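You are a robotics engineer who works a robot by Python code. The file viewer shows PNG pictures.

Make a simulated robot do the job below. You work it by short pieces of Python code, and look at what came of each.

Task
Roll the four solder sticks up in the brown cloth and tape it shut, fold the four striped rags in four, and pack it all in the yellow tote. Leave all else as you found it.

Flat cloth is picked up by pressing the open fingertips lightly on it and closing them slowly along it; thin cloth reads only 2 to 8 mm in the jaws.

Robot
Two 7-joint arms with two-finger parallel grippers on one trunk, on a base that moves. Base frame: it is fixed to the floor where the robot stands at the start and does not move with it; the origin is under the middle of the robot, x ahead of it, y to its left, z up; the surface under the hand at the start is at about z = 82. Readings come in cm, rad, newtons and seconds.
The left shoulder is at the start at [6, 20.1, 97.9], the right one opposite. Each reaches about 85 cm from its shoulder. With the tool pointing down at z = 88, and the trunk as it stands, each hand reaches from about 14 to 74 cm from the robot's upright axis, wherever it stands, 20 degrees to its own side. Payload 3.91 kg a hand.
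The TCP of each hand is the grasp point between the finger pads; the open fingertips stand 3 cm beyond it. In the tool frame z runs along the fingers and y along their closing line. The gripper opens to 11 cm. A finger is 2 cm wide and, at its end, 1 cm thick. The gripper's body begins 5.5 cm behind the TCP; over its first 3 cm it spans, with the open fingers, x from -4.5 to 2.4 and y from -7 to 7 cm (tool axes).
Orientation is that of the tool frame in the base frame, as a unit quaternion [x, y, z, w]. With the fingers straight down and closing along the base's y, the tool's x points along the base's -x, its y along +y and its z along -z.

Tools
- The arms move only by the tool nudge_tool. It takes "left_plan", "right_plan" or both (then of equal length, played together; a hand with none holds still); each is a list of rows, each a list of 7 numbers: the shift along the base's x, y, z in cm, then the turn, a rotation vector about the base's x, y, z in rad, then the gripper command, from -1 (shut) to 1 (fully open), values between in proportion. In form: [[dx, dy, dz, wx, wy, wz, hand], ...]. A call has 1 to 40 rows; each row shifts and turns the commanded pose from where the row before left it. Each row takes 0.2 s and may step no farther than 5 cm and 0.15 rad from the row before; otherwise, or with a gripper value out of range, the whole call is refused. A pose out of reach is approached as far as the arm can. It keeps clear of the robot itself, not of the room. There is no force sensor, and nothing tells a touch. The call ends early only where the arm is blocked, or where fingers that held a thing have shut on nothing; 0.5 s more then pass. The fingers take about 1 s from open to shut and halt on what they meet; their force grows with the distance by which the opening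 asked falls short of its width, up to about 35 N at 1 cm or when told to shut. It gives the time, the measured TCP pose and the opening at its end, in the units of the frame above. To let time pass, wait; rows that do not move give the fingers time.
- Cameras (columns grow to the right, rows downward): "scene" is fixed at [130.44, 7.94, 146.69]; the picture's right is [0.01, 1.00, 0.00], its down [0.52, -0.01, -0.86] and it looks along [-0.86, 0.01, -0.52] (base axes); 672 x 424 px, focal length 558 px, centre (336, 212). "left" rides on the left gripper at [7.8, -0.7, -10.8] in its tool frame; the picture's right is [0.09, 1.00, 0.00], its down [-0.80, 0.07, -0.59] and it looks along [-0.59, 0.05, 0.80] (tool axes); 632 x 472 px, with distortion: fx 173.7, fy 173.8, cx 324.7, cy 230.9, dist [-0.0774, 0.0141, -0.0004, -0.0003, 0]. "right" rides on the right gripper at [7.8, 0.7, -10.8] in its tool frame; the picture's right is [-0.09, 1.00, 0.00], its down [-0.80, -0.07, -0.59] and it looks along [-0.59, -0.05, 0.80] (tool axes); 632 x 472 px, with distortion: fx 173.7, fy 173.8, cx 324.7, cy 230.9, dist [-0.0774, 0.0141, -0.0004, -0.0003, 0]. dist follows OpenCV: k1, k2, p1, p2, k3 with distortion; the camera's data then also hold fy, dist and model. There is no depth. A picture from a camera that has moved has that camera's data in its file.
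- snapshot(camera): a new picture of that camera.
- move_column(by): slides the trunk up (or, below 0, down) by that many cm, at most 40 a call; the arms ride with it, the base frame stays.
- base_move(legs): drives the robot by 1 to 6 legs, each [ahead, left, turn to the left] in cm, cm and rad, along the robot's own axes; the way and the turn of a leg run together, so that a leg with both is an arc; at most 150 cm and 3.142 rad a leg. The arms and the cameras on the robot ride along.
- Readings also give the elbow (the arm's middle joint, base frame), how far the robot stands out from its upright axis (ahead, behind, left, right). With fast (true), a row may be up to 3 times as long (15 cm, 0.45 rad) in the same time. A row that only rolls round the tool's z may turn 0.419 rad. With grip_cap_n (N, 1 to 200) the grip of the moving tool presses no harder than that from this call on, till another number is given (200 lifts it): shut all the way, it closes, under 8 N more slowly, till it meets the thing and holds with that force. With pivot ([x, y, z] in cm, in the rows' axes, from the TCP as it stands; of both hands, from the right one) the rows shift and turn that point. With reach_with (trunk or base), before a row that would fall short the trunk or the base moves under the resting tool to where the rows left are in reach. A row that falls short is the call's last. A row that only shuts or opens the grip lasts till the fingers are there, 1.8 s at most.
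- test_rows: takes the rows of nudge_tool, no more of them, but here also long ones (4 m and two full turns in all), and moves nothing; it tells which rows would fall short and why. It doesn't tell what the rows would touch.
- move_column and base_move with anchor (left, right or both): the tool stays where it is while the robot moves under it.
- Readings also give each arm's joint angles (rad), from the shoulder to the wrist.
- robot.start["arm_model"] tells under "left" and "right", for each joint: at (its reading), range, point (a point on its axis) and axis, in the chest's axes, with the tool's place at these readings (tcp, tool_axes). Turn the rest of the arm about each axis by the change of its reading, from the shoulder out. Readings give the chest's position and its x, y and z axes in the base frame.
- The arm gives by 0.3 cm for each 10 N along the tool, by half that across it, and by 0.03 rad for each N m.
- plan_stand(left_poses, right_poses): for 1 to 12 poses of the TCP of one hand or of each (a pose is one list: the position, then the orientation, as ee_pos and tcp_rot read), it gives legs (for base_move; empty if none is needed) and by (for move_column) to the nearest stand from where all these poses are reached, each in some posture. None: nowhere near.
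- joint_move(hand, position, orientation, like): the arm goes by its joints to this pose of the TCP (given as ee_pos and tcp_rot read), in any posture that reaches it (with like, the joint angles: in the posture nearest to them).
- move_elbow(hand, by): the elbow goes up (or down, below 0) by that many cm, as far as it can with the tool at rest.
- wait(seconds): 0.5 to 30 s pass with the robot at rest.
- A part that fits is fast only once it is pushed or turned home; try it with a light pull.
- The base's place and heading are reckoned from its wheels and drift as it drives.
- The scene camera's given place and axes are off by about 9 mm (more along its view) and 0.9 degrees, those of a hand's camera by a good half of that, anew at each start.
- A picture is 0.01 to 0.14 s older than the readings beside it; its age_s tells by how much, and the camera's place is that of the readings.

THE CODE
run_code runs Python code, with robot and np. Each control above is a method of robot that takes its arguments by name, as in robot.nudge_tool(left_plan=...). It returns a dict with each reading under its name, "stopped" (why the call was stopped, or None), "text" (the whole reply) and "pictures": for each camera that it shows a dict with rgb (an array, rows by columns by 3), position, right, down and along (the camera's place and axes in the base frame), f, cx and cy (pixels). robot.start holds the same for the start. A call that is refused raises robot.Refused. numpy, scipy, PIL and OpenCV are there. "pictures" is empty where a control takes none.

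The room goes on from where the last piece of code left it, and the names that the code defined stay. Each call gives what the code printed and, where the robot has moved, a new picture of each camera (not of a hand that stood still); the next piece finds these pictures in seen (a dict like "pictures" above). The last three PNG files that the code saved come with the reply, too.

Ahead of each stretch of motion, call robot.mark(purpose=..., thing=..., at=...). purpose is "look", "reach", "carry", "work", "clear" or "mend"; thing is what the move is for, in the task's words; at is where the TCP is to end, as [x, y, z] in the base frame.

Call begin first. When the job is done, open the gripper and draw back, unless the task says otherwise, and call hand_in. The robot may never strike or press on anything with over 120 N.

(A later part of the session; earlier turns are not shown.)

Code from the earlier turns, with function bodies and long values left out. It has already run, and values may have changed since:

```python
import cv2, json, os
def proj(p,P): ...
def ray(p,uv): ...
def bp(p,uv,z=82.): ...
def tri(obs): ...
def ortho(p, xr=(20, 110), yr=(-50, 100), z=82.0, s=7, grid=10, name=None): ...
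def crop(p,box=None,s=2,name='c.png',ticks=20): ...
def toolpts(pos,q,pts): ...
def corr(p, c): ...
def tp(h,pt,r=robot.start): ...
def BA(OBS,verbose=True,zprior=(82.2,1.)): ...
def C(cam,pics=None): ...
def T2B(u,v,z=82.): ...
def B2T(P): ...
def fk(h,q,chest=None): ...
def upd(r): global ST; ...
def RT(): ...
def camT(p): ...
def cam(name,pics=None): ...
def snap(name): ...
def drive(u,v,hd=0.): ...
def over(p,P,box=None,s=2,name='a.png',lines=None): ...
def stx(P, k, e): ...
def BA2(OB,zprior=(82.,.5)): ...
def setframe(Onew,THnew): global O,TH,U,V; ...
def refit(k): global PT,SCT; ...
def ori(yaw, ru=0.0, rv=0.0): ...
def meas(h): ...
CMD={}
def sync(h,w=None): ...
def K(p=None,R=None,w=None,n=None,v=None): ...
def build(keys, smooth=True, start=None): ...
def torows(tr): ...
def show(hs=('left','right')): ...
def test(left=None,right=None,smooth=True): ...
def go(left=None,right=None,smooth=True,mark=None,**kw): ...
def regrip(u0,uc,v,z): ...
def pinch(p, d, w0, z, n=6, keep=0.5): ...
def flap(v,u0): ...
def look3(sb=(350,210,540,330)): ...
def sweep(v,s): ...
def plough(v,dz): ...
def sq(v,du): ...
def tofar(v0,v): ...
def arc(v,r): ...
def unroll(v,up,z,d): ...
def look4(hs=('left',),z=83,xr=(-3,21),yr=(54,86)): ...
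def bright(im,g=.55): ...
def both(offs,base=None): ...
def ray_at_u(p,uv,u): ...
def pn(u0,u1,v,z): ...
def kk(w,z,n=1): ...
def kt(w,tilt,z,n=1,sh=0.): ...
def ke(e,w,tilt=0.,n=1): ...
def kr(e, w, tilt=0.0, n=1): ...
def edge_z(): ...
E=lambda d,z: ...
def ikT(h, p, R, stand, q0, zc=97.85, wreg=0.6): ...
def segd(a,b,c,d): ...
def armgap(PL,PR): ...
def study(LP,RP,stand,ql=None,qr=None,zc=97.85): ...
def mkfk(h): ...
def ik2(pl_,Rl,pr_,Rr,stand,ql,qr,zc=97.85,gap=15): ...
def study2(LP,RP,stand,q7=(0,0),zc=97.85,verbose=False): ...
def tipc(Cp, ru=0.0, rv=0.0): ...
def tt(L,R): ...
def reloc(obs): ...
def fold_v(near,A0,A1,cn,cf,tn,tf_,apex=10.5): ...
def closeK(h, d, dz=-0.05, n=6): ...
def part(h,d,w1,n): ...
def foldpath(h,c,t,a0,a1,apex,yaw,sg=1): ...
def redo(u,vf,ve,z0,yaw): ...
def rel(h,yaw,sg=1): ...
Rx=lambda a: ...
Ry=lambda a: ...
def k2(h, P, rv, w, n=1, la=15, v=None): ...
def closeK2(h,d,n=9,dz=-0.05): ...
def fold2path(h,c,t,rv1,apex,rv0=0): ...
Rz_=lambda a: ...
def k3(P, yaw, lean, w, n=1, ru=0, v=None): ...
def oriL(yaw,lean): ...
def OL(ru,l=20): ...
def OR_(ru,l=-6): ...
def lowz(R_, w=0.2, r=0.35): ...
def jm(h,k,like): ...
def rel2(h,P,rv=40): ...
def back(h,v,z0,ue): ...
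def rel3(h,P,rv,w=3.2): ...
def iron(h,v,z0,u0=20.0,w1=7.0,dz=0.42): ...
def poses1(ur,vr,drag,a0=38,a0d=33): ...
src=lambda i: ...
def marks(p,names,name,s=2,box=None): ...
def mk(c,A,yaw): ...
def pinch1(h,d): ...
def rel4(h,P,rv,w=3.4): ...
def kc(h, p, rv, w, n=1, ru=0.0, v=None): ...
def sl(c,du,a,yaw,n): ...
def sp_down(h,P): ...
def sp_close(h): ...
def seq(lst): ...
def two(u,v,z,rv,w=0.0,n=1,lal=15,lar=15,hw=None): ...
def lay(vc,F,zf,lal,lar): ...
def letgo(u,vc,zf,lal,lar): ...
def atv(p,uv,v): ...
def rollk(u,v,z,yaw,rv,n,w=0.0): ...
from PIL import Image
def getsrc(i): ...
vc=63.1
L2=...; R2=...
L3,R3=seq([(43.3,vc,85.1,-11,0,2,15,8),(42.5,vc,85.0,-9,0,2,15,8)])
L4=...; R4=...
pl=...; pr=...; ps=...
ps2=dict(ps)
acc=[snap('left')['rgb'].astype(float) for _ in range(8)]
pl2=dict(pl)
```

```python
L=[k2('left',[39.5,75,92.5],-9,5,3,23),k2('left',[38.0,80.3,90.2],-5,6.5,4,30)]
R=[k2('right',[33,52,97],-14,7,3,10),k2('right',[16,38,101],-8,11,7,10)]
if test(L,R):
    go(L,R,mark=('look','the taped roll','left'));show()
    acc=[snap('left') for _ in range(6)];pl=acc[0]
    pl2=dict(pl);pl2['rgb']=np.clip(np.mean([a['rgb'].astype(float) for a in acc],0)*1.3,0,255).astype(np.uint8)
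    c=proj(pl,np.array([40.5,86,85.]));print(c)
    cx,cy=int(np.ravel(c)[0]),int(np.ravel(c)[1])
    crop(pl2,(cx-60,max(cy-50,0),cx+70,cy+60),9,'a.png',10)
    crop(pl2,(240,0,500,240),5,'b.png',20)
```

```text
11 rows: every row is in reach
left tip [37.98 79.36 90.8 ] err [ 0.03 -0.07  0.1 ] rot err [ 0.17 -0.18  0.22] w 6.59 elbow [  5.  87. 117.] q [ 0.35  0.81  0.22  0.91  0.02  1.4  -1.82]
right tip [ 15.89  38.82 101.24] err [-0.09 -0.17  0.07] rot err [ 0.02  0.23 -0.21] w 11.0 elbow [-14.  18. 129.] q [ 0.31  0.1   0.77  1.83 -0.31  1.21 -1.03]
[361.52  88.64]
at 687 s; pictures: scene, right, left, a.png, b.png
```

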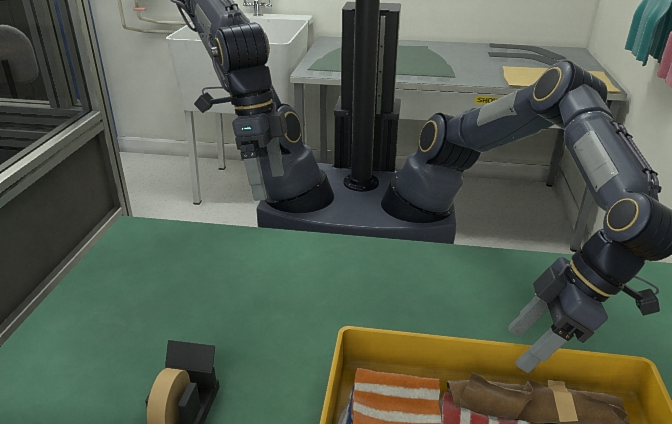

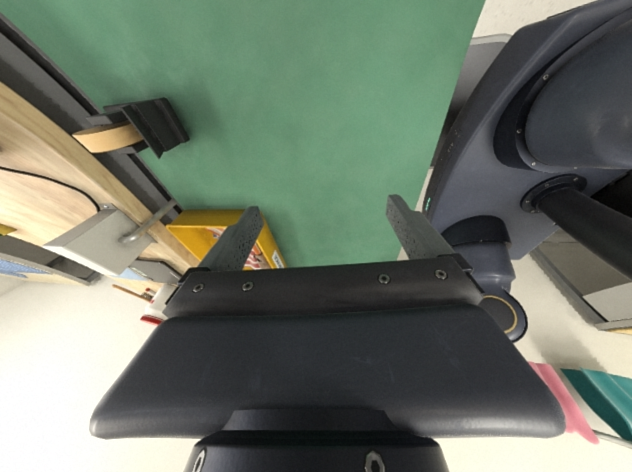

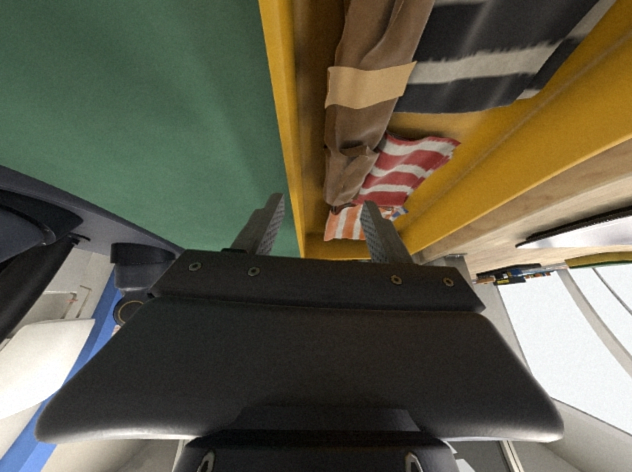

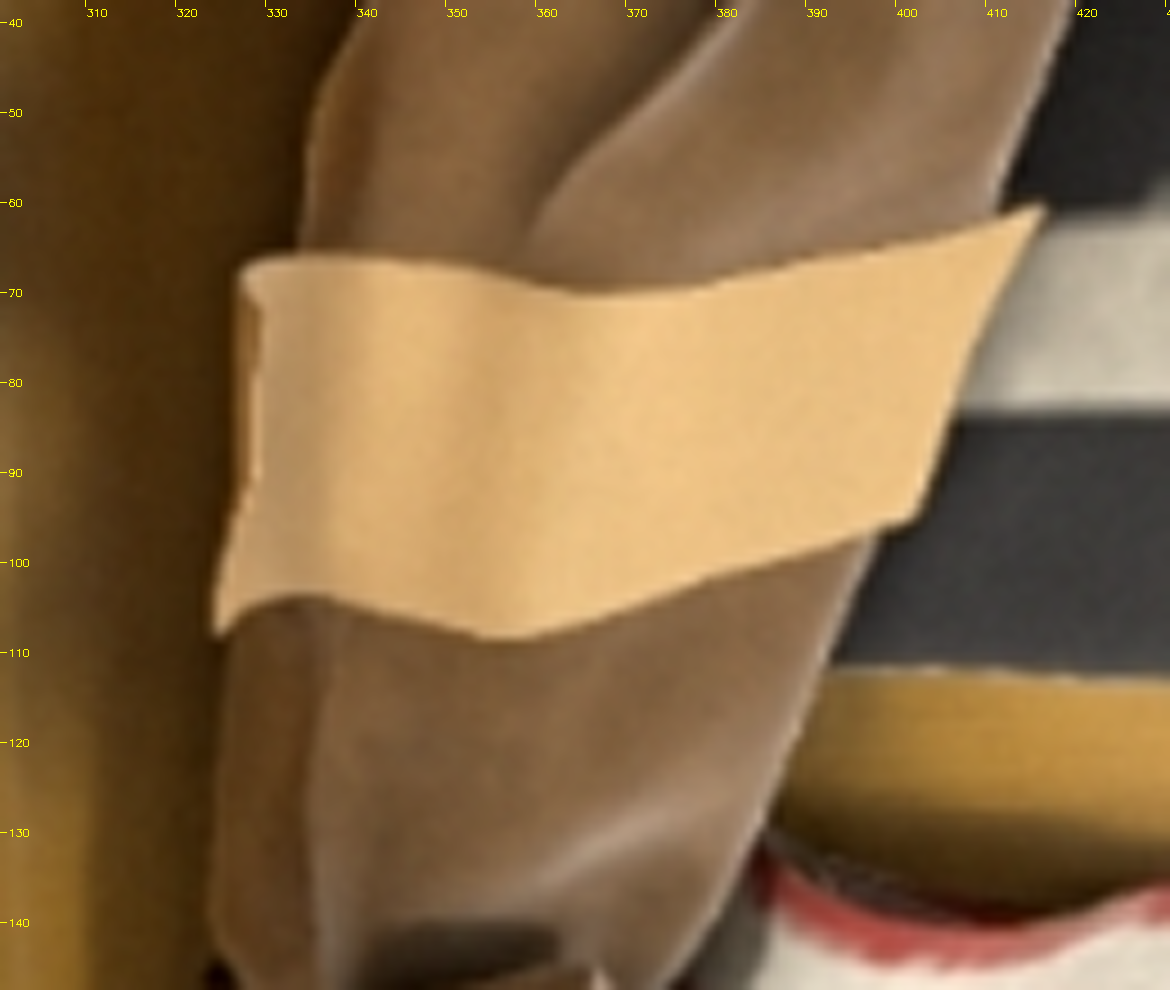

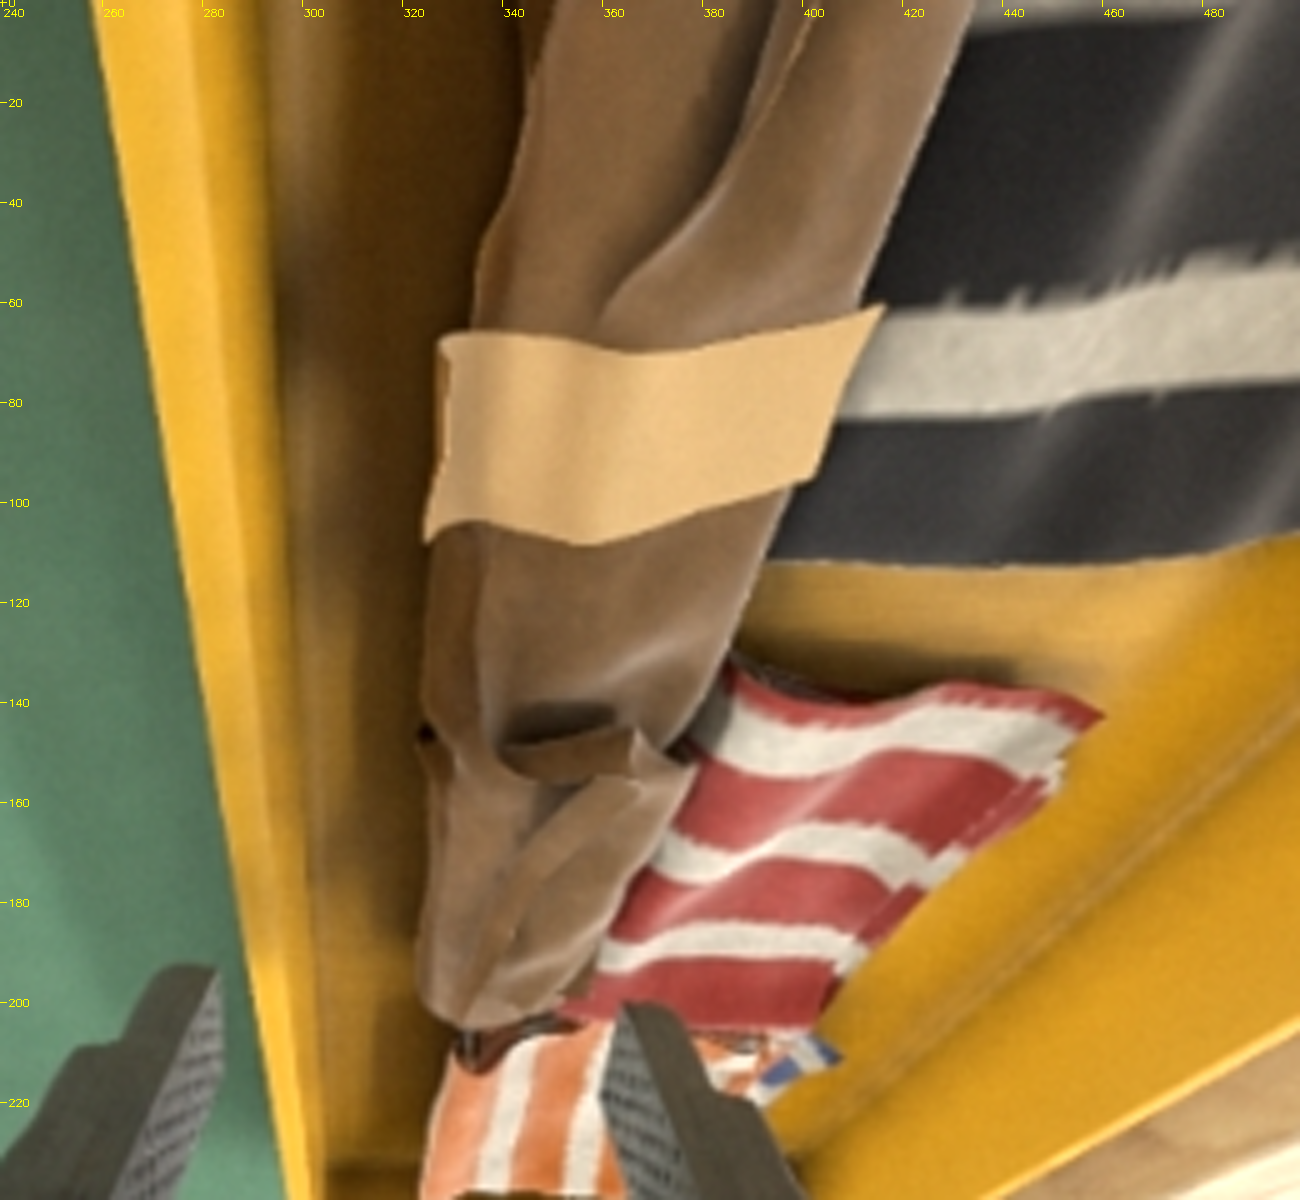

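```python
ps=snap('scene')
for n,a,b in [('far L',(577.5,420.5),(416.5,60.5)),('far R',(559,421.5),(402,95)),('dip L',(570,393),(367,70)),('dip R',(553.5,391.5),(357,108)),('top L',(564.5,381.5),(330,66.5)),('top L2',(564.5,381.5),(340,66)),('top R',(547.3,379.5),(334,103.5)),('top R2',(547.3,379.5),(326,106)),('hem L',(581,392.5),(364,56)),('pleat',(527.5,380.5),(366,146))]:
    print(n,tri([(ps,a),(pl,b)]))
# silhouette of the roll's top in the scene picture
for uv in [(575,389.5),(590,391),(545,386.5)]:
    print(uv,[bp(ps,uv,z).round(2) for z in (84.5,85,85.5,86)])
for uv in [(334,60),(324.5,125),(336,120),(343,55),(410,60),(397,99)]:
    print(uv,[bp(pl,uv,z).round(2) for z in (83,84,85,86)])
a=np.clip((pl2['rgb'].astype(float)-40)*1.3,0,255).astype(np.uint8);q=dict(pl);q['rgb']=a
crop(q,(312,52,372,120),16,'a.png',5)
```

```text
far L (array([44.08, 87.86, 84.2 ]), [array([-1.5, -0.8]), array([ 2.6, -3.1])])
far R (array([44.28, 85.49, 83.82]), [array([-1.4, -0.9]), array([ 2.1, -2.3])])
dip L (array([40.51, 87.41, 85.45]), [array([-0.9, -0.6]), array([ 1.5, -2.1])])
dip R (array([40.5 , 85.11, 85.47]), [array([-1.4, -1.2]), array([ 2.3, -2.8])])
top L (array([38.17, 87.25, 85.13]), [array([-0.5, -0.4]), array([ 0.8, -1.3])])
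top L2 (array([38.65, 87.26, 85.46]), [array([0.8, 0.6]), array([-1.3,  2. ])])
top R (array([38.57, 84.91, 85.36]), [array([0.8, 0.7]), array([-1.2,  1.6])])
top R2 (array([38.16, 84.82, 85.18]), [array([-0.6, -0.6]), array([ 1. , -1.4])])
hem L (array([40.24, 88.53, 85.77]), [array([-3.5, -2.2]), array([ 6.5, -9.5])])
pleat (array([41.17, 81.94, 86.84]), [array([4. , 4.1]), array([-6.2,  6.8])])
(575, 389.5) [array([38.93, 88.75, 84.5 ]), array([39.41, 88.54, 85.  ]), array([39.89, 88.33, 85.5 ]), array([40.36, 88.12, 86.  ])]
(590, 391) [array([38.89, 90.81, 84.5 ]), array([39.37, 90.59, 85.  ]), array([39.85, 90.36, 85.5 ]), array([40.32, 90.13, 86.  ])]
(545, 386.5) [array([39.01, 84.58, 84.5 ]), array([39.49, 84.4 , 85.  ]), array([39.97, 84.22, 85.5 ]), array([40.44, 84.05, 86.  ])]
(334, 60) [array([38.58, 86.78, 83.  ]), array([38.47, 87.13, 84.  ]), array([38.36, 87.48, 85.  ]), array([38.24, 87.83, 86.  ])]
(324.5, 125) [array([38.31, 81.71, 83.  ]), array([38.21, 82.39, 84.  ]), array([38.12, 83.06, 85.  ]), array([38.02, 83.73, 86.  ])]
(336, 120) [array([39.34, 82.28, 83.  ]), array([39.18, 82.91, 84.  ]), array([39.02, 83.55, 85.  ]), array([38.86, 84.19, 86.  ])]
(343, 55) [array([39.17, 87.11, 83.  ]), array([39.02, 87.44, 84.  ]), array([38.87, 87.77, 85.  ]), array([38.72, 88.1 , 86.  ])]
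(410, 60) [array([44.08, 87.28, 83.  ]), array([43.62, 87.6 , 84.  ]), array([43.16, 87.92, 85.  ]), array([42.7 , 88.23, 86.  ])]
(397, 99) [array([44.31, 84.57, 83.  ]), array([43.83, 85.06, 84.  ]), array([43.35, 85.55, 85.  ]), array([42.88, 86.04, 86.  ])]
at 687 s; pictures: a.png
```

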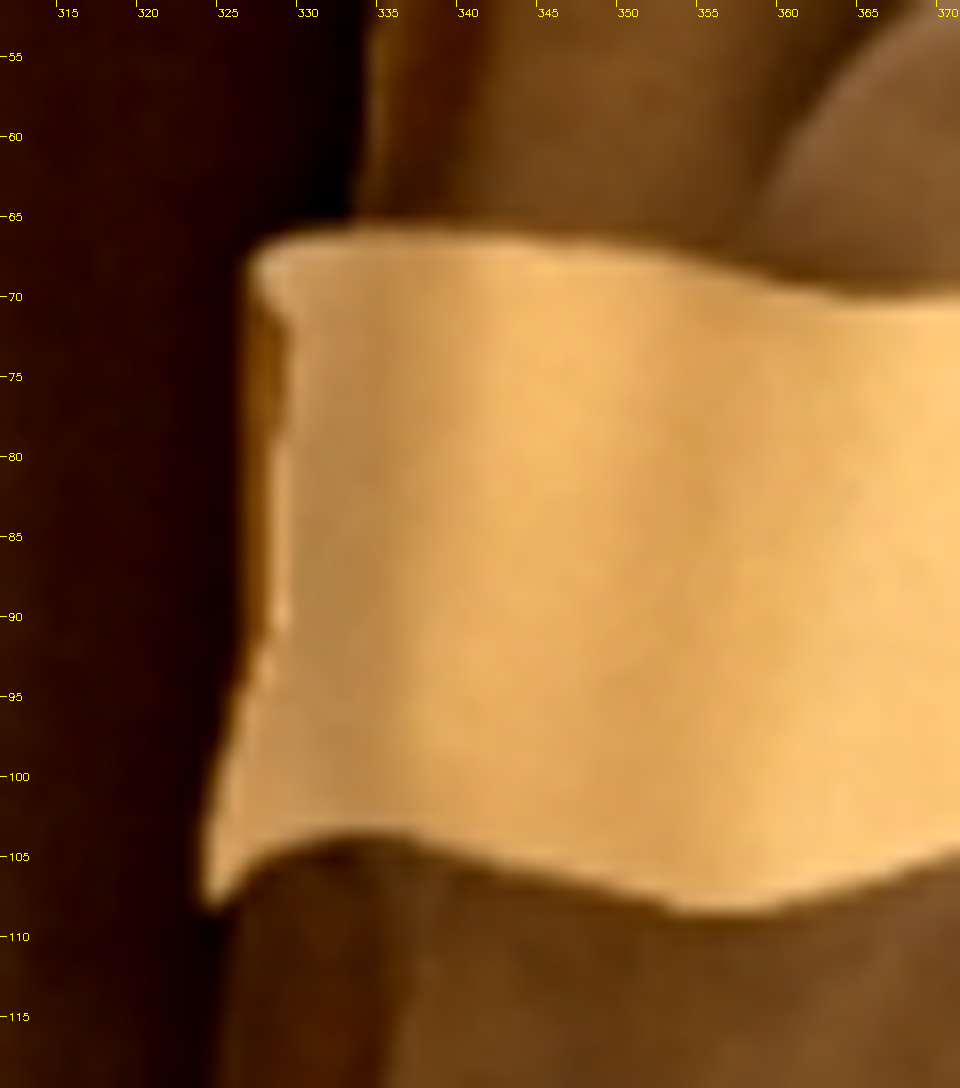

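```python
import os
print(sorted(os.listdir('.'))[:60])
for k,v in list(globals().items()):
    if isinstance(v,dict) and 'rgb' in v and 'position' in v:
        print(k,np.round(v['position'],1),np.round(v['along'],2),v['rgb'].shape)
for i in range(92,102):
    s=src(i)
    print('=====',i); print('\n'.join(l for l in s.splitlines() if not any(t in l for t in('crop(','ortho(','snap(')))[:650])
```

```text
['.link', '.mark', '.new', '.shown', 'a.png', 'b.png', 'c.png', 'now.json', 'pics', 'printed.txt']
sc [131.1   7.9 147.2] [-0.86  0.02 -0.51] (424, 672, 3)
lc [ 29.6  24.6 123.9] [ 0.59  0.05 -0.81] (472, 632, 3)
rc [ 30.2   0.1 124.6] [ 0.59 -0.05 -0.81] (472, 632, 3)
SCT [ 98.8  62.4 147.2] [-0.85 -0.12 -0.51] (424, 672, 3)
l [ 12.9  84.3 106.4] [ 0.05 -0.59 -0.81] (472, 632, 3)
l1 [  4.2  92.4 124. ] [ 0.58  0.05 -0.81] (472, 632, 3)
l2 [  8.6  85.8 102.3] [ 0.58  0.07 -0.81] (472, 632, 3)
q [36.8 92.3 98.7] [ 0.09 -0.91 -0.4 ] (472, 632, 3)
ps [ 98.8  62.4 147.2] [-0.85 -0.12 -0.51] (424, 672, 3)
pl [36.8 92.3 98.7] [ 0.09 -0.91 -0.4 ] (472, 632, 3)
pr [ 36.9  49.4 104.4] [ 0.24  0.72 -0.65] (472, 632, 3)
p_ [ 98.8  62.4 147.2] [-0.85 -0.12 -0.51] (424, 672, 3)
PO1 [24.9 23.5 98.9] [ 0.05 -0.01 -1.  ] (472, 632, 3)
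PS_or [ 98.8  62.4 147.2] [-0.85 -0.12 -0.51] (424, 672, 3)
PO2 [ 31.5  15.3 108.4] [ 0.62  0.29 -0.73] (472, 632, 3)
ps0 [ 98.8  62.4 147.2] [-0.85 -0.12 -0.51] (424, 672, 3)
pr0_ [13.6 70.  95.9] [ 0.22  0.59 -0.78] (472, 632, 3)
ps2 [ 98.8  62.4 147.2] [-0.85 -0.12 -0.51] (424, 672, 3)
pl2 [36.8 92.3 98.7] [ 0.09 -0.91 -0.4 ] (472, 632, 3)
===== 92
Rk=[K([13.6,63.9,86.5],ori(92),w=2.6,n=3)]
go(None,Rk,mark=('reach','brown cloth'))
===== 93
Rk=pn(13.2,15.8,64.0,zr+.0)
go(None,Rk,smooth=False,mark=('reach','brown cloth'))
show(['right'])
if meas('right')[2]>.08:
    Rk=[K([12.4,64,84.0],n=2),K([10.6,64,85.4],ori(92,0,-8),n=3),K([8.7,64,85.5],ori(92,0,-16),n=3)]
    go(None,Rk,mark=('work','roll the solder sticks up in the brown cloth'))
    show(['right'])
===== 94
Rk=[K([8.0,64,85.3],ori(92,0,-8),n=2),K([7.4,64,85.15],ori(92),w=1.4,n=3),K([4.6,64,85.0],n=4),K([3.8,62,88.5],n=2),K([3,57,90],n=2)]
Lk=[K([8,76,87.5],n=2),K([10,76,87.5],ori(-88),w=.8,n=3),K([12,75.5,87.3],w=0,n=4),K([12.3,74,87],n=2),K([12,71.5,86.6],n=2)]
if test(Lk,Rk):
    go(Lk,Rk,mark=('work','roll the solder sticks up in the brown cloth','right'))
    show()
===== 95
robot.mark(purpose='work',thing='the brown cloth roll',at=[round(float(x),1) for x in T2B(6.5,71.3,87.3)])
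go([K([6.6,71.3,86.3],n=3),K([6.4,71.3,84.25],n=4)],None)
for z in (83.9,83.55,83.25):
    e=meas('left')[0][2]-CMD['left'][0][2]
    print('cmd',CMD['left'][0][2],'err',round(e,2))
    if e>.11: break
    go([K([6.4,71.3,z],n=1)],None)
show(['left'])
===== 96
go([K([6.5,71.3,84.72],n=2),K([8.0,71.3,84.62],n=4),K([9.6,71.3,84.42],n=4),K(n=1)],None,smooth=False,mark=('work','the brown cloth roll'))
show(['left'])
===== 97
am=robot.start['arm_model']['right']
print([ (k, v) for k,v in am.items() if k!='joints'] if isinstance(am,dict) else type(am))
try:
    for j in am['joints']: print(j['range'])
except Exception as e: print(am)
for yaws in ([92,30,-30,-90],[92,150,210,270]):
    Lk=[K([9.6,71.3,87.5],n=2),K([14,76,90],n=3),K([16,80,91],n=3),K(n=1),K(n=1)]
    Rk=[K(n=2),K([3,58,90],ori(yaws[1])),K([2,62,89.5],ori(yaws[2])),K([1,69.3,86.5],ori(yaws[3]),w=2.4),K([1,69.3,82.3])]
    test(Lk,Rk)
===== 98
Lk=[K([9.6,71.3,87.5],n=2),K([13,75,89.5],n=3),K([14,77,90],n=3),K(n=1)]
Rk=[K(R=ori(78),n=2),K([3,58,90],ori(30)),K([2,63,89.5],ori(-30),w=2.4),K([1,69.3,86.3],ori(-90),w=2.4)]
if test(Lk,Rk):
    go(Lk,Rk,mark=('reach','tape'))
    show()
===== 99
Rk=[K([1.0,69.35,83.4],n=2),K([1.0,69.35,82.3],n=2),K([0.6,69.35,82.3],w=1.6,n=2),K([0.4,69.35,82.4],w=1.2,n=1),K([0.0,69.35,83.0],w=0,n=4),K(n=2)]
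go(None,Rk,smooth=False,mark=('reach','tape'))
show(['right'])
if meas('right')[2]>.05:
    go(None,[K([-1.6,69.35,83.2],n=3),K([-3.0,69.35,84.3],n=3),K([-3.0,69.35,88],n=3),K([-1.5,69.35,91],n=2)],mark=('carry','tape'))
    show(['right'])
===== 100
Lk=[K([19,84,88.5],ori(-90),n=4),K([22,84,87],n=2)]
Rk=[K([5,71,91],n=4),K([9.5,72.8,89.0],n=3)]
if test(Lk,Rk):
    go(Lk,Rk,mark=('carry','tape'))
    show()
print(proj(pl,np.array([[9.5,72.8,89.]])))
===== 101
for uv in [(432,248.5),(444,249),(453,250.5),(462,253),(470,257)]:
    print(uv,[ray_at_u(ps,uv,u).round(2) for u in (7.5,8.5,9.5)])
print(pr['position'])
at 687 s; pictures: none, as the robot has not moved
```

```python
fs=sorted(f for f in os.listdir('pics') if f.lower().endswith('.png'));print(len(fs));print(fs[:12],fs[-12:])
```

```text
1175
['000_left.png', '000_right.png', '000_scene.png', '001_left.png', '001_right.png', '001_scene.png', '003_left.png', '003_right.png', '003_scene.png', '005_left.png', '005_right.png', '005_scene.png'] ['988_right.png', '989_left.png', '989_right.png', '989_scene.png', '992_left.png', '993_right.png', '994_scene.png', '995_left.png', '995_right.png', '995_scene.png', '998_left.png', '999_right.png']
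at 687 s; pictures: none, as the robot has not moved
```

```python
from PIL import ImageDraw
idx=lambda f:int(f.split('_')[0])
fs=sorted(fs,key=idx)
scn=[f for f in fs if 'scene' in f];print(len(scn),idx(fs[-1]))
tiles=[]
prev=None
for f in scn:
    a=np.array(Image.open('pics/'+f).convert('RGB'))[232:292,420:500].astype(float)
    # tape-coloured pixels
    m=((a[...,0]>125)&(a[...,0]-a[...,2]>40)&(a[...,0]-a[...,1]<40)&(a[...,0]-a[...,1]>8)).sum()
    if m>40 and (prev is None or np.abs(a-prev).mean()>5):
        tiles.append((f,a)); prev=a
print([t[0] for t in tiles])
W=8;Hh=(len(tiles[:48])+W-1)//W
sheet=Image.new('RGB',(W*200,Hh*150))
for i,(f,a) in enumerate(tiles[:48]):
    im=Image.fromarray(np.clip(a*1.4,0,255).astype(np.uint8)).resize((200,150),Image.BICUBIC);ImageDraw.Draw(im).text((2,2),f,fill=(255,255,0));sheet.paste(im,((i%W)*200,(i//W)*150))
sheet.save('a.png')
```

```text
385 1137
['126_scene.png', '132_scene.png', '159_scene.png', '172_scene.png', '175_scene.png', '184_scene.png', '190_scene.png', '206_scene.png', '257_scene.png', '268_scene.png', '273_scene.png', '279_scene.png', '461_scene.png', '473_scene.png', '489_scene.png', '512_scene.png', '524_scene.png', '546_scene.png', '744_scene.png', '764_scene.png', '770_scene.png', '830_scene.png', '836_scene.png', '840_scene.png', '844_scene.png', '858_scene.png', '864_scene.png', '949_scene.png', '968_scene.png', '979_scene.png', '1000_scene.png', '1028_scene.png', '1034_scene.png', '1040_scene.png', '1079_scene.png', '1110_scene.png']
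at 687 s; pictures: a.png
```

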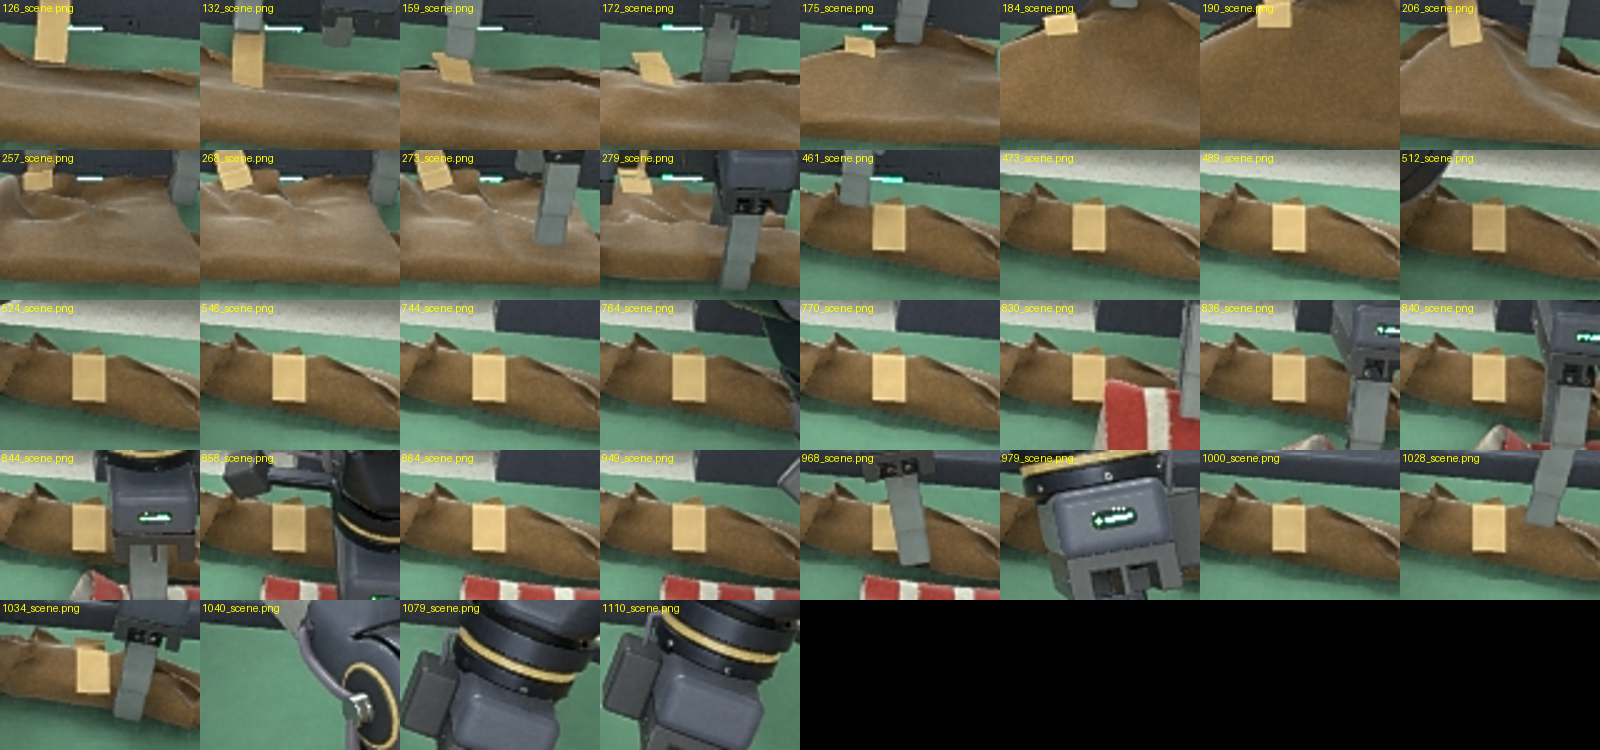

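```python
def sheet(names,box,s,out,W=4,gain=1.3):
    w=(box[2]-box[0])*s;h=(box[3]-box[1])*s
    S=Image.new('RGB',(W*w,((len(names)+W-1)//W)*h))
    for i,f in enumerate(names):
        a=np.array(Image.open('pics/'+f).convert('RGB').crop(box)).astype(float)
        im=Image.fromarray(np.clip(a*gain,0,255).astype(np.uint8)).resize((w,h),Image.BICUBIC);ImageDraw.Draw(im).text((2,2),f,fill=(255,255,0));S.paste(im,((i%W)*w,(i//W)*h))
    S.save(out)
rs=[f for f in fs if 'right' in f and 395<=idx(f)<=470];print(rs)
def dedup(names,box):
    out=[];prev=None
    for f in names:
        a=np.array(Image.open('pics/'+f).convert('RGB').crop(box)).astype(float)
        a=cv2.blur(a,(3,3))
        if prev is None or np.abs(a-prev).mean()>3.5: out.append(f);prev=a
    return out
import cv2
box=(230,140,400,260);r2=dedup(rs,box);print(r2)
sheet(r2[-12:],box,3,'a.png',3)
r3=dedup([f for f in fs if 'left' in f and 1024<=idx(f)<=1046],box)+dedup([f for f in fs if 'right' in f and 1024<=idx(f)<=1046],box)
sheet(r3[:12],(240,150,410,270),3,'b.png',3)
```

```text
['395_right.png', '398_right.png', '399_right.png', '403_right.png', '404_right.png', '407_right.png', '408_right.png', '411_right.png', '412_right.png', '415_right.png', '416_right.png', '420_right.png', '421_right.png', '427_right.png', '428_right.png', '429_right.png', '434_right.png', '436_right.png', '438_right.png', '440_right.png', '442_right.png', '444_right.png', '446_right.png', '448_right.png', '450_right.png', '452_right.png', '454_right.png', '456_right.png', '458_right.png', '460_right.png', '462_right.png', '469_right.png']
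['395_right.png', '398_right.png', '403_right.png', '404_right.png', '407_right.png', '408_right.png', '411_right.png', '412_right.png', '415_right.png', '420_right.png', '421_right.png', '427_right.png', '434_right.png', '436_right.png', '438_right.png', '442_right.png', '444_right.png', '446_right.png', '448_right.png', '450_right.png', '452_right.png', '456_right.png', '458_right.png', '460_right.png', '462_right.png', '469_right.png']
at 687 s; pictures: a.png, b.png
```

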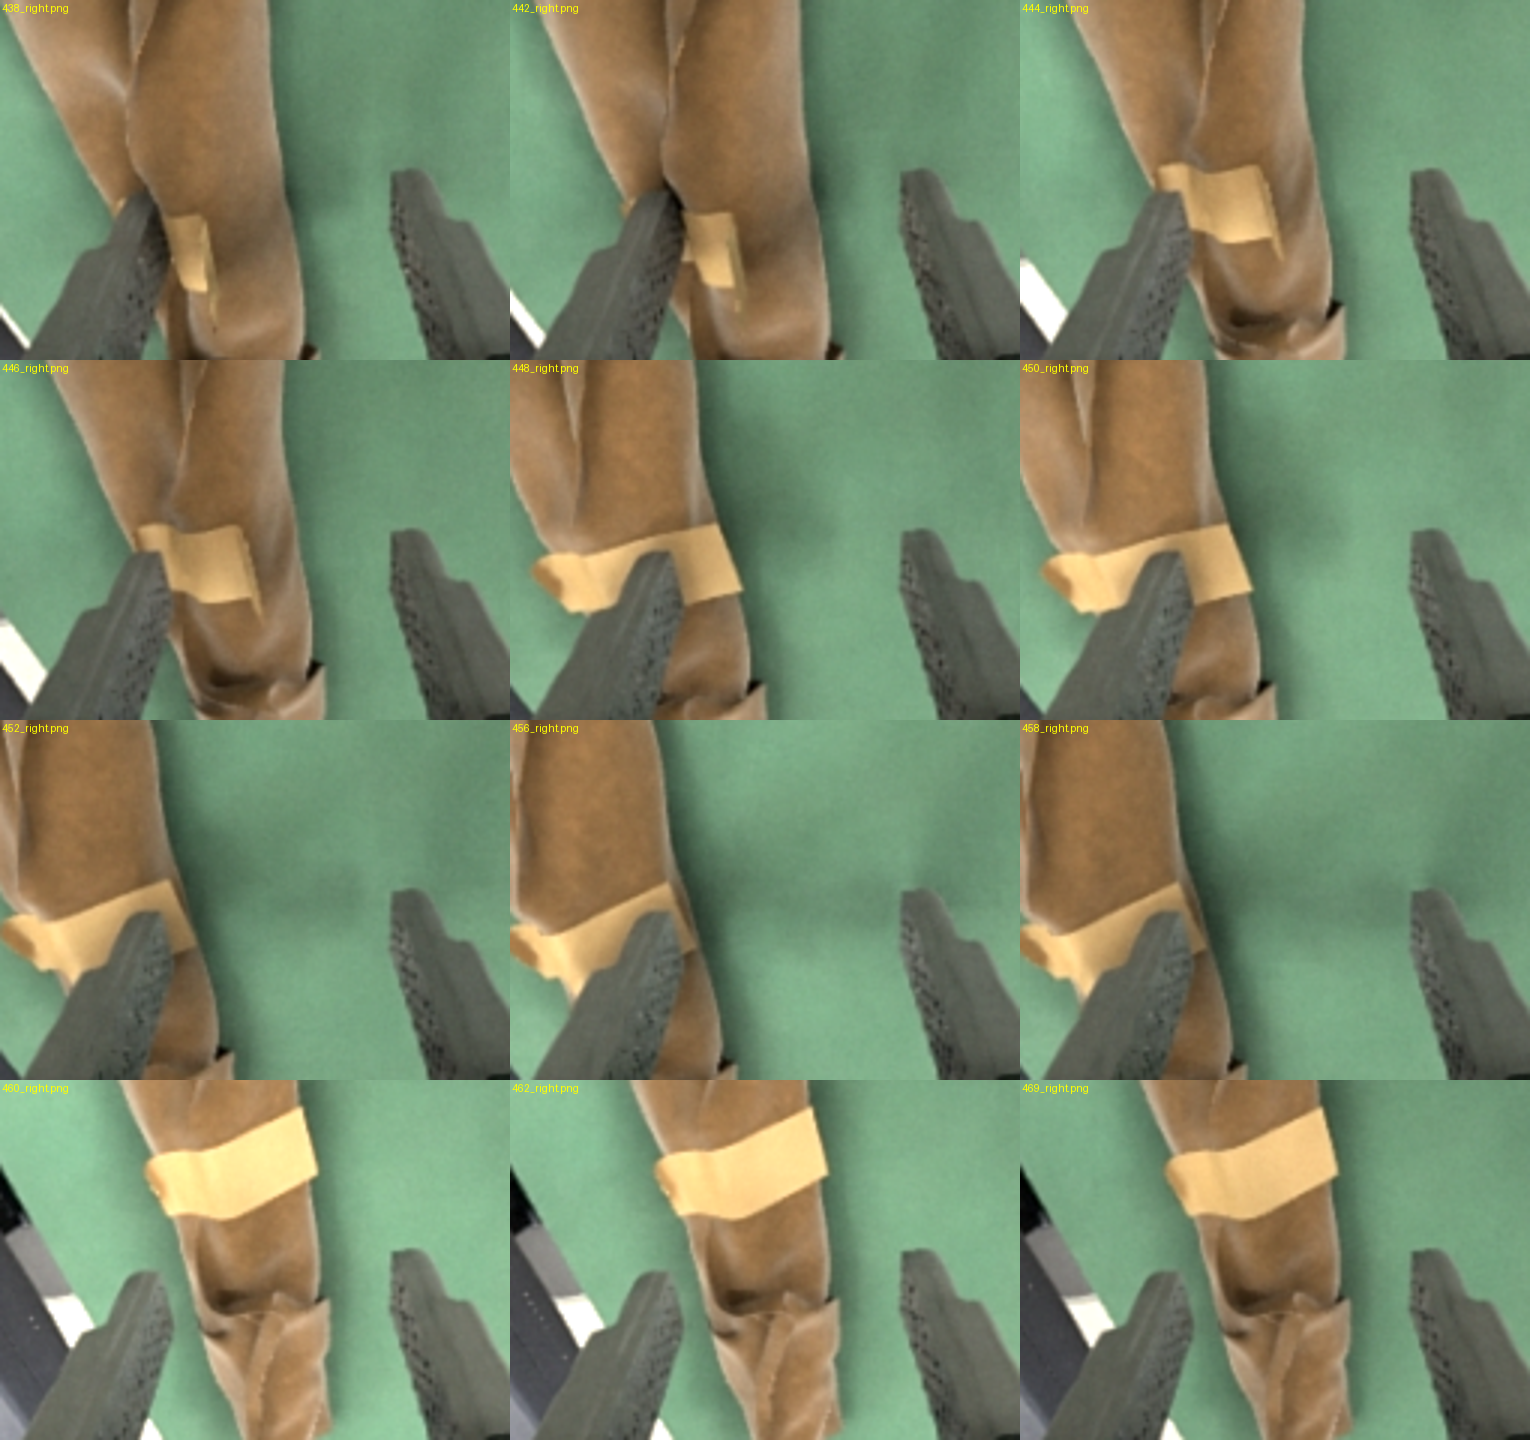

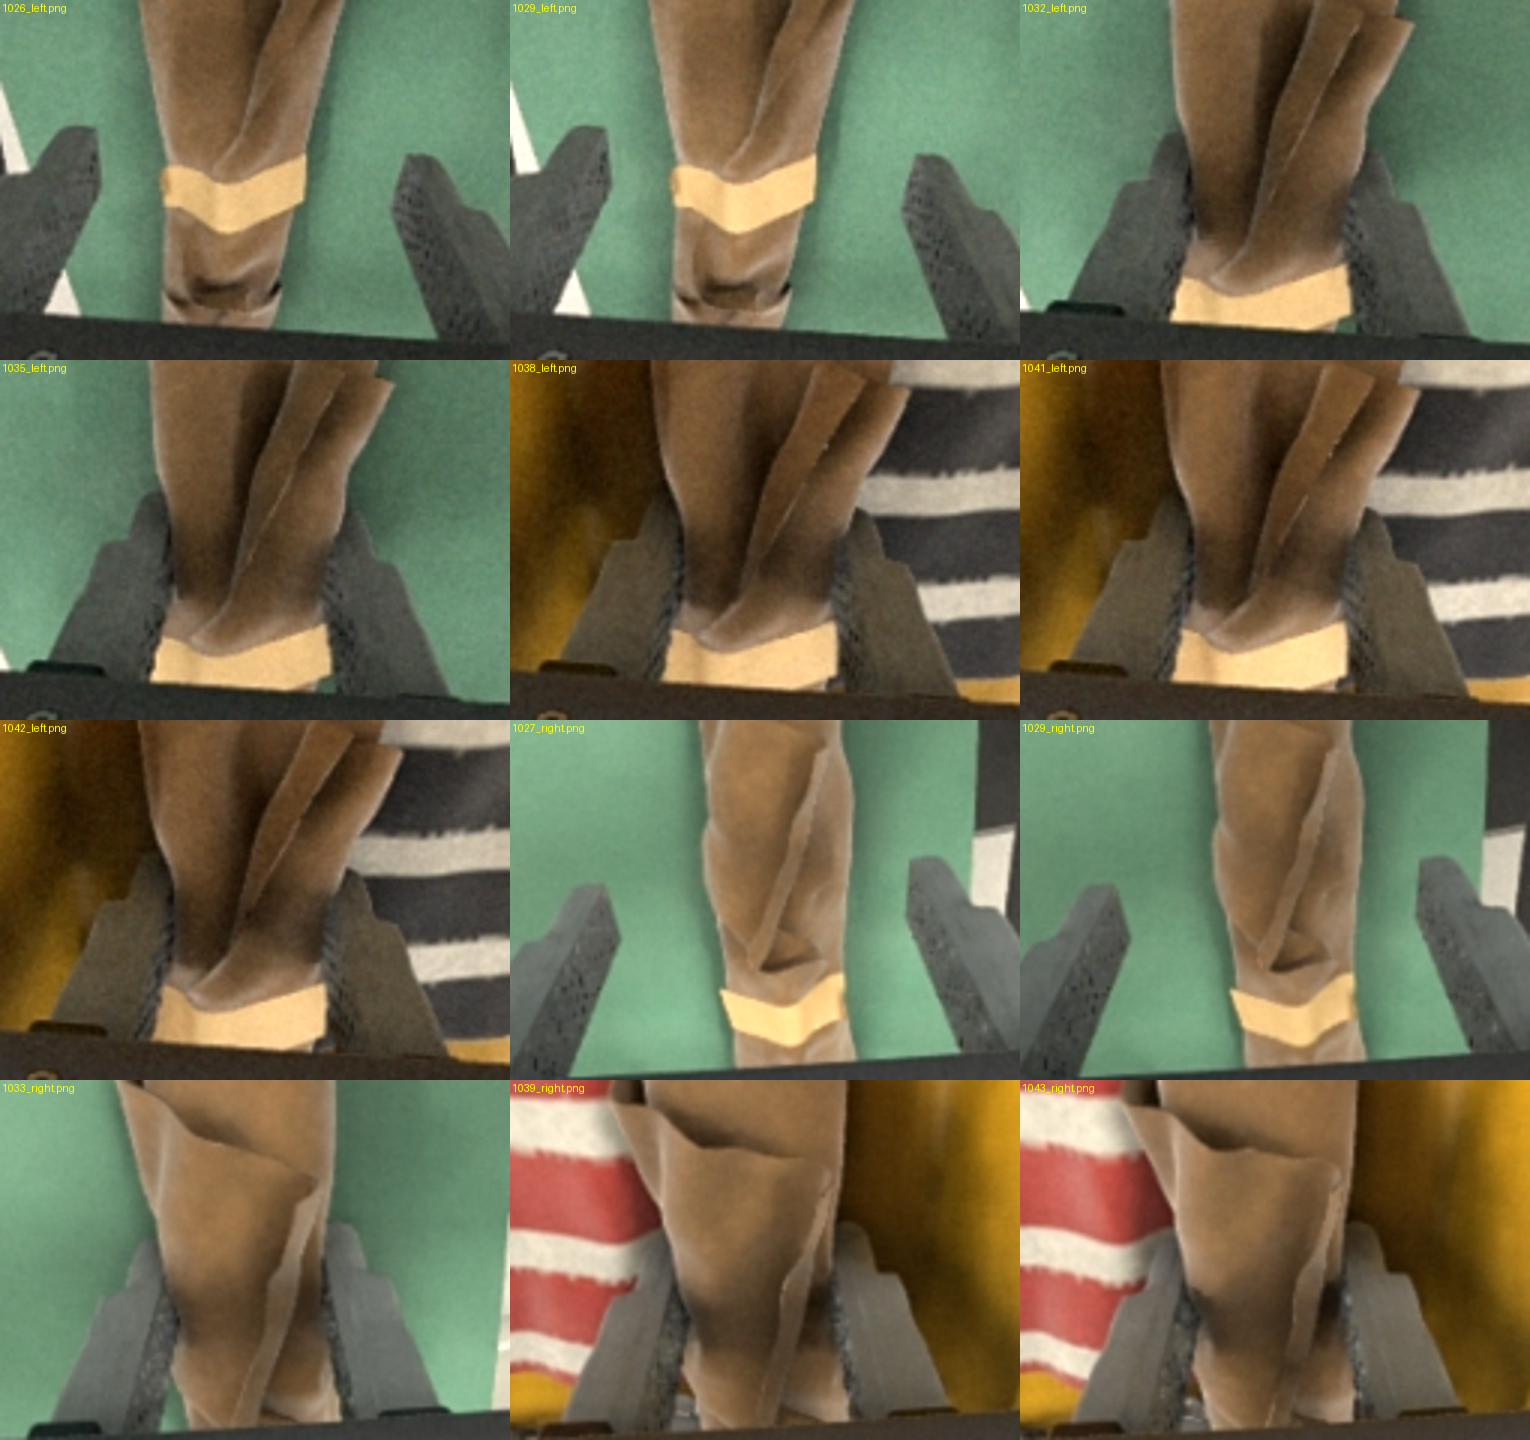

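```python
print('rim inner',bp(pl,(279.5,60),89),bp(pl,(283.5,120),89))
def kn(e,rv,w=6.4,n=1,ru=0.):
    # e: inner tip edge of the near finger of the left hand
    R_=Ry(rv)@ori(-90,ru); d=R_[:,1]*np.sign(R_[0,1])
    return K(np.array(e,float)+d*w/2,R_,w,n)
VT=86.15
L=[kn([38.5,84.5,90.2],-8,6.4,2,-12),kn([40.0,VT,86.7],-10,6.4,4)]
L2=[kn([40.0,VT,84.8],-10,6.4,2),kn([39.4,VT,84.3],-9,6.4,2),kn([38.7,VT,83.6],-5,6.4,2)]
if test(L+L2,None):
    go(L,None,mark=('mend','tape on the roll','left'));show(('left',))
    pl=snap('left');ps=snap('scene')
    crop(pl,(250,130,400,260),7,'a.png',10);crop(ps,(505,350,635,424),8,'b.png',10)
```

```text
rim inner [35.53 88.74 89.  ] [35.38 85.95 89.  ]
13 rows: every row is in reach
left tip [43.24 86.02 87.38] err [ 0.09 -0.13  0.12] rot err [-0.19 -0.18  0.07] w 6.59 elbow [  8.  82. 116.] q [ 0.16  0.89 -0.    0.82 -0.32  1.21 -1.69]
at 689 s; pictures: scene, left, a.png, b.png
```

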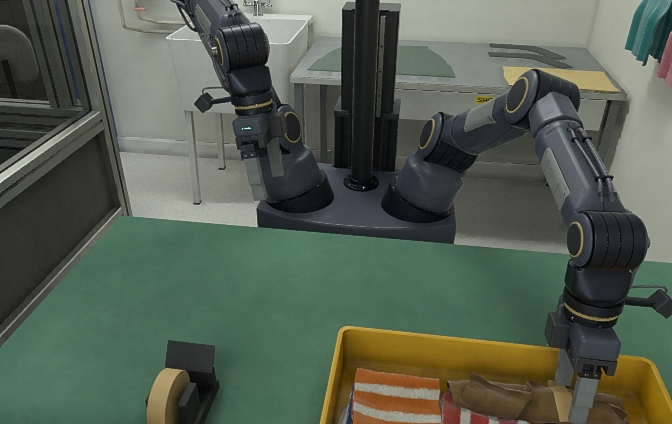

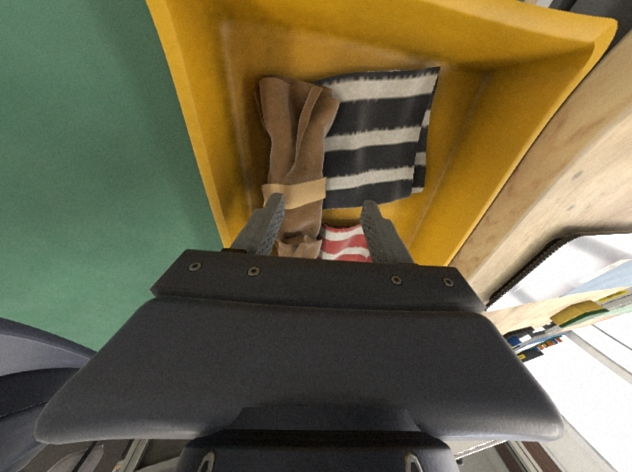

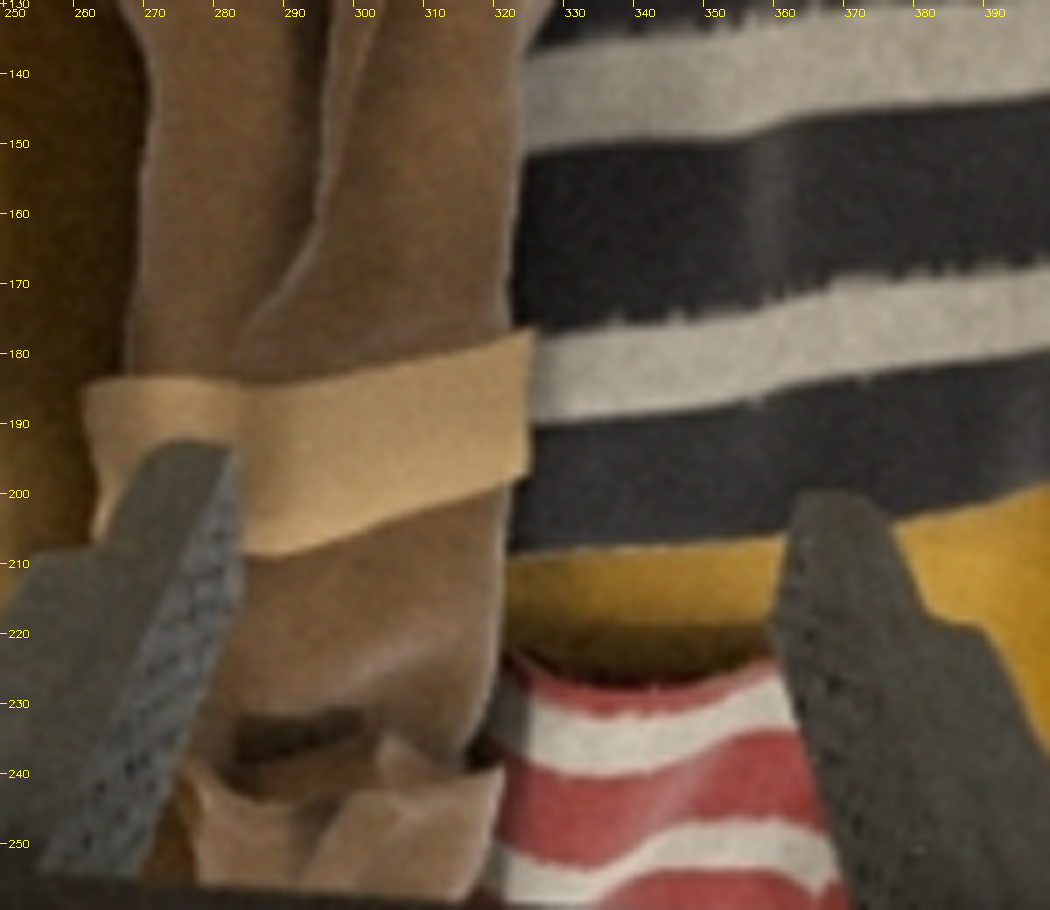

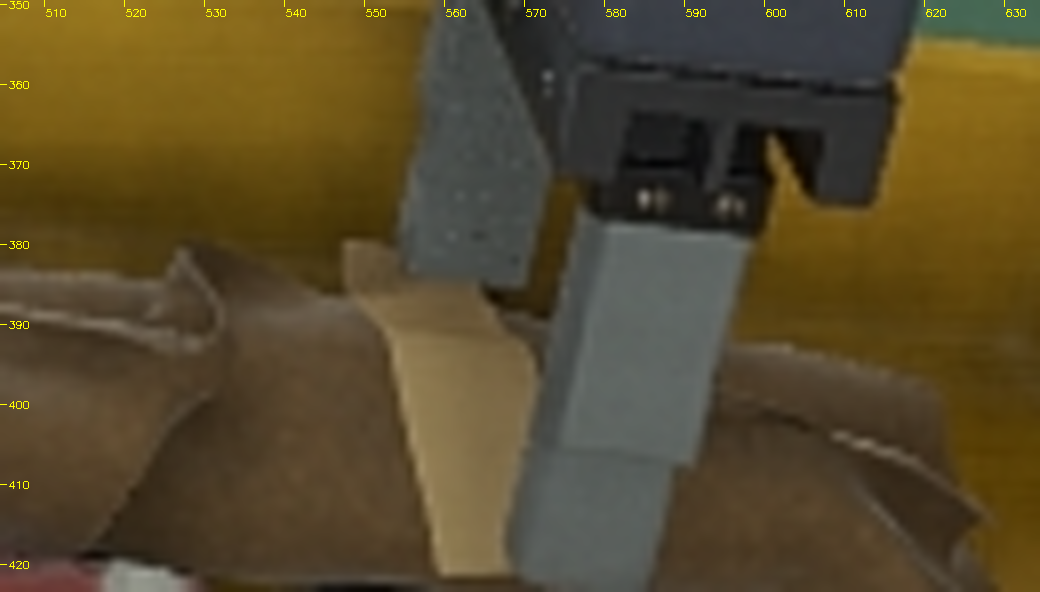

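```python
for n,a,b in [('far L',(416.5,60.5),(325.7,176.5)),('far R',(402,95),(325,197)),('peak L',(367,70),(286,184.5)),('peak R',(357,108),(288,209)),('near L',(327.5,67.5),(261.5,184.7)),('near R',(324.3,108),(263,207)),('hem L',(360,61),(284,178)),('hem L2',(382,40),(295,165)),('cloth near',(334.5,55),(268,172))]:
    print(n,tri([(pl2,a),(pl,b)]))
print(bp(pl,(222,225),89),bp(pl,(205,150),89))
```

```text
far L (array([43.91, 87.73, 84.35]), [array([-0. ,  0.1]), array([-0. , -0.1])])
far R (array([44.16, 85.34, 83.88]), [array([ 0., -0.]), array([0., 0.])])
peak L (array([40.19, 87.64, 86.38]), [array([-0. ,  0.1]), array([-0. , -0.1])])
peak R (array([40.29, 85.03, 85.81]), [array([-0.1,  0.7]), array([-0. , -0.4])])
near L (array([37.99, 87.03, 84.95]), [array([0. , 0.3]), array([-0. , -0.2])])
near R (array([37.96, 84.87, 85.45]), [array([ 0.2, -2.1]), array([-0.1,  1.4])])
hem L (array([40.01, 87.59, 84.9 ]), [array([ 0.1, -1.3]), array([0.1, 0.7])])
hem L2 (array([40.98, 88.79, 85.09]), [array([ 0.4, -2.6]), array([0.1, 1.3])])
cloth near (array([38.5 , 87.53, 83.69]), [array([ 0.4, -4.5]), array([0.1, 2.5])])
[35.43 85.48 89.  ] [35.66 90.74 89.  ]
at 689 s; pictures: none, as the robot has not moved
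```

```python
show(('left',))
ez=lambda:float(meas('left')[0][2]-CMD['left'][0][2])
e00=ez()
z=84.9
go([kn([39.85,VT,z],-13,6.4,3)],None,mark=('mend','tape on the roll','left'))
print(z,round(ez()-e00,2))
for k in range(3):
    if ez()-e00>0.17: break
    z-=0.4; go([kn([39.85,VT,z],-13,6.4,1)],None,smooth=False); print(round(z,2),round(ez()-e00,2))
show(('left',))
pl=snap('left');ps=snap('scene')
crop(pl,(235,140,355,250),9,'a.png',10);crop(ps,(505,350,635,424),8,'b.png',10)
```

```text
left tip [43.24 86.02 87.38] err [ 0.09 -0.13  0.12] rot err [-0.19 -0.18  0.07] w 6.59 elbow [  8.  82. 116.] q [ 0.16  0.89 -0.    0.82 -0.32  1.21 -1.69]
84.9 0.26
left tip [42.97 85.99 86.  ] err [ 0.   -0.16  0.38] rot err [ 0.25 -0.01  0.09] w 6.59 elbow [  8.  83. 117.] q [ 0.17  0.85 -0.01  0.94 -0.33  1.07 -1.68]
at 690 s; pictures: scene, left, a.png, b.png
```

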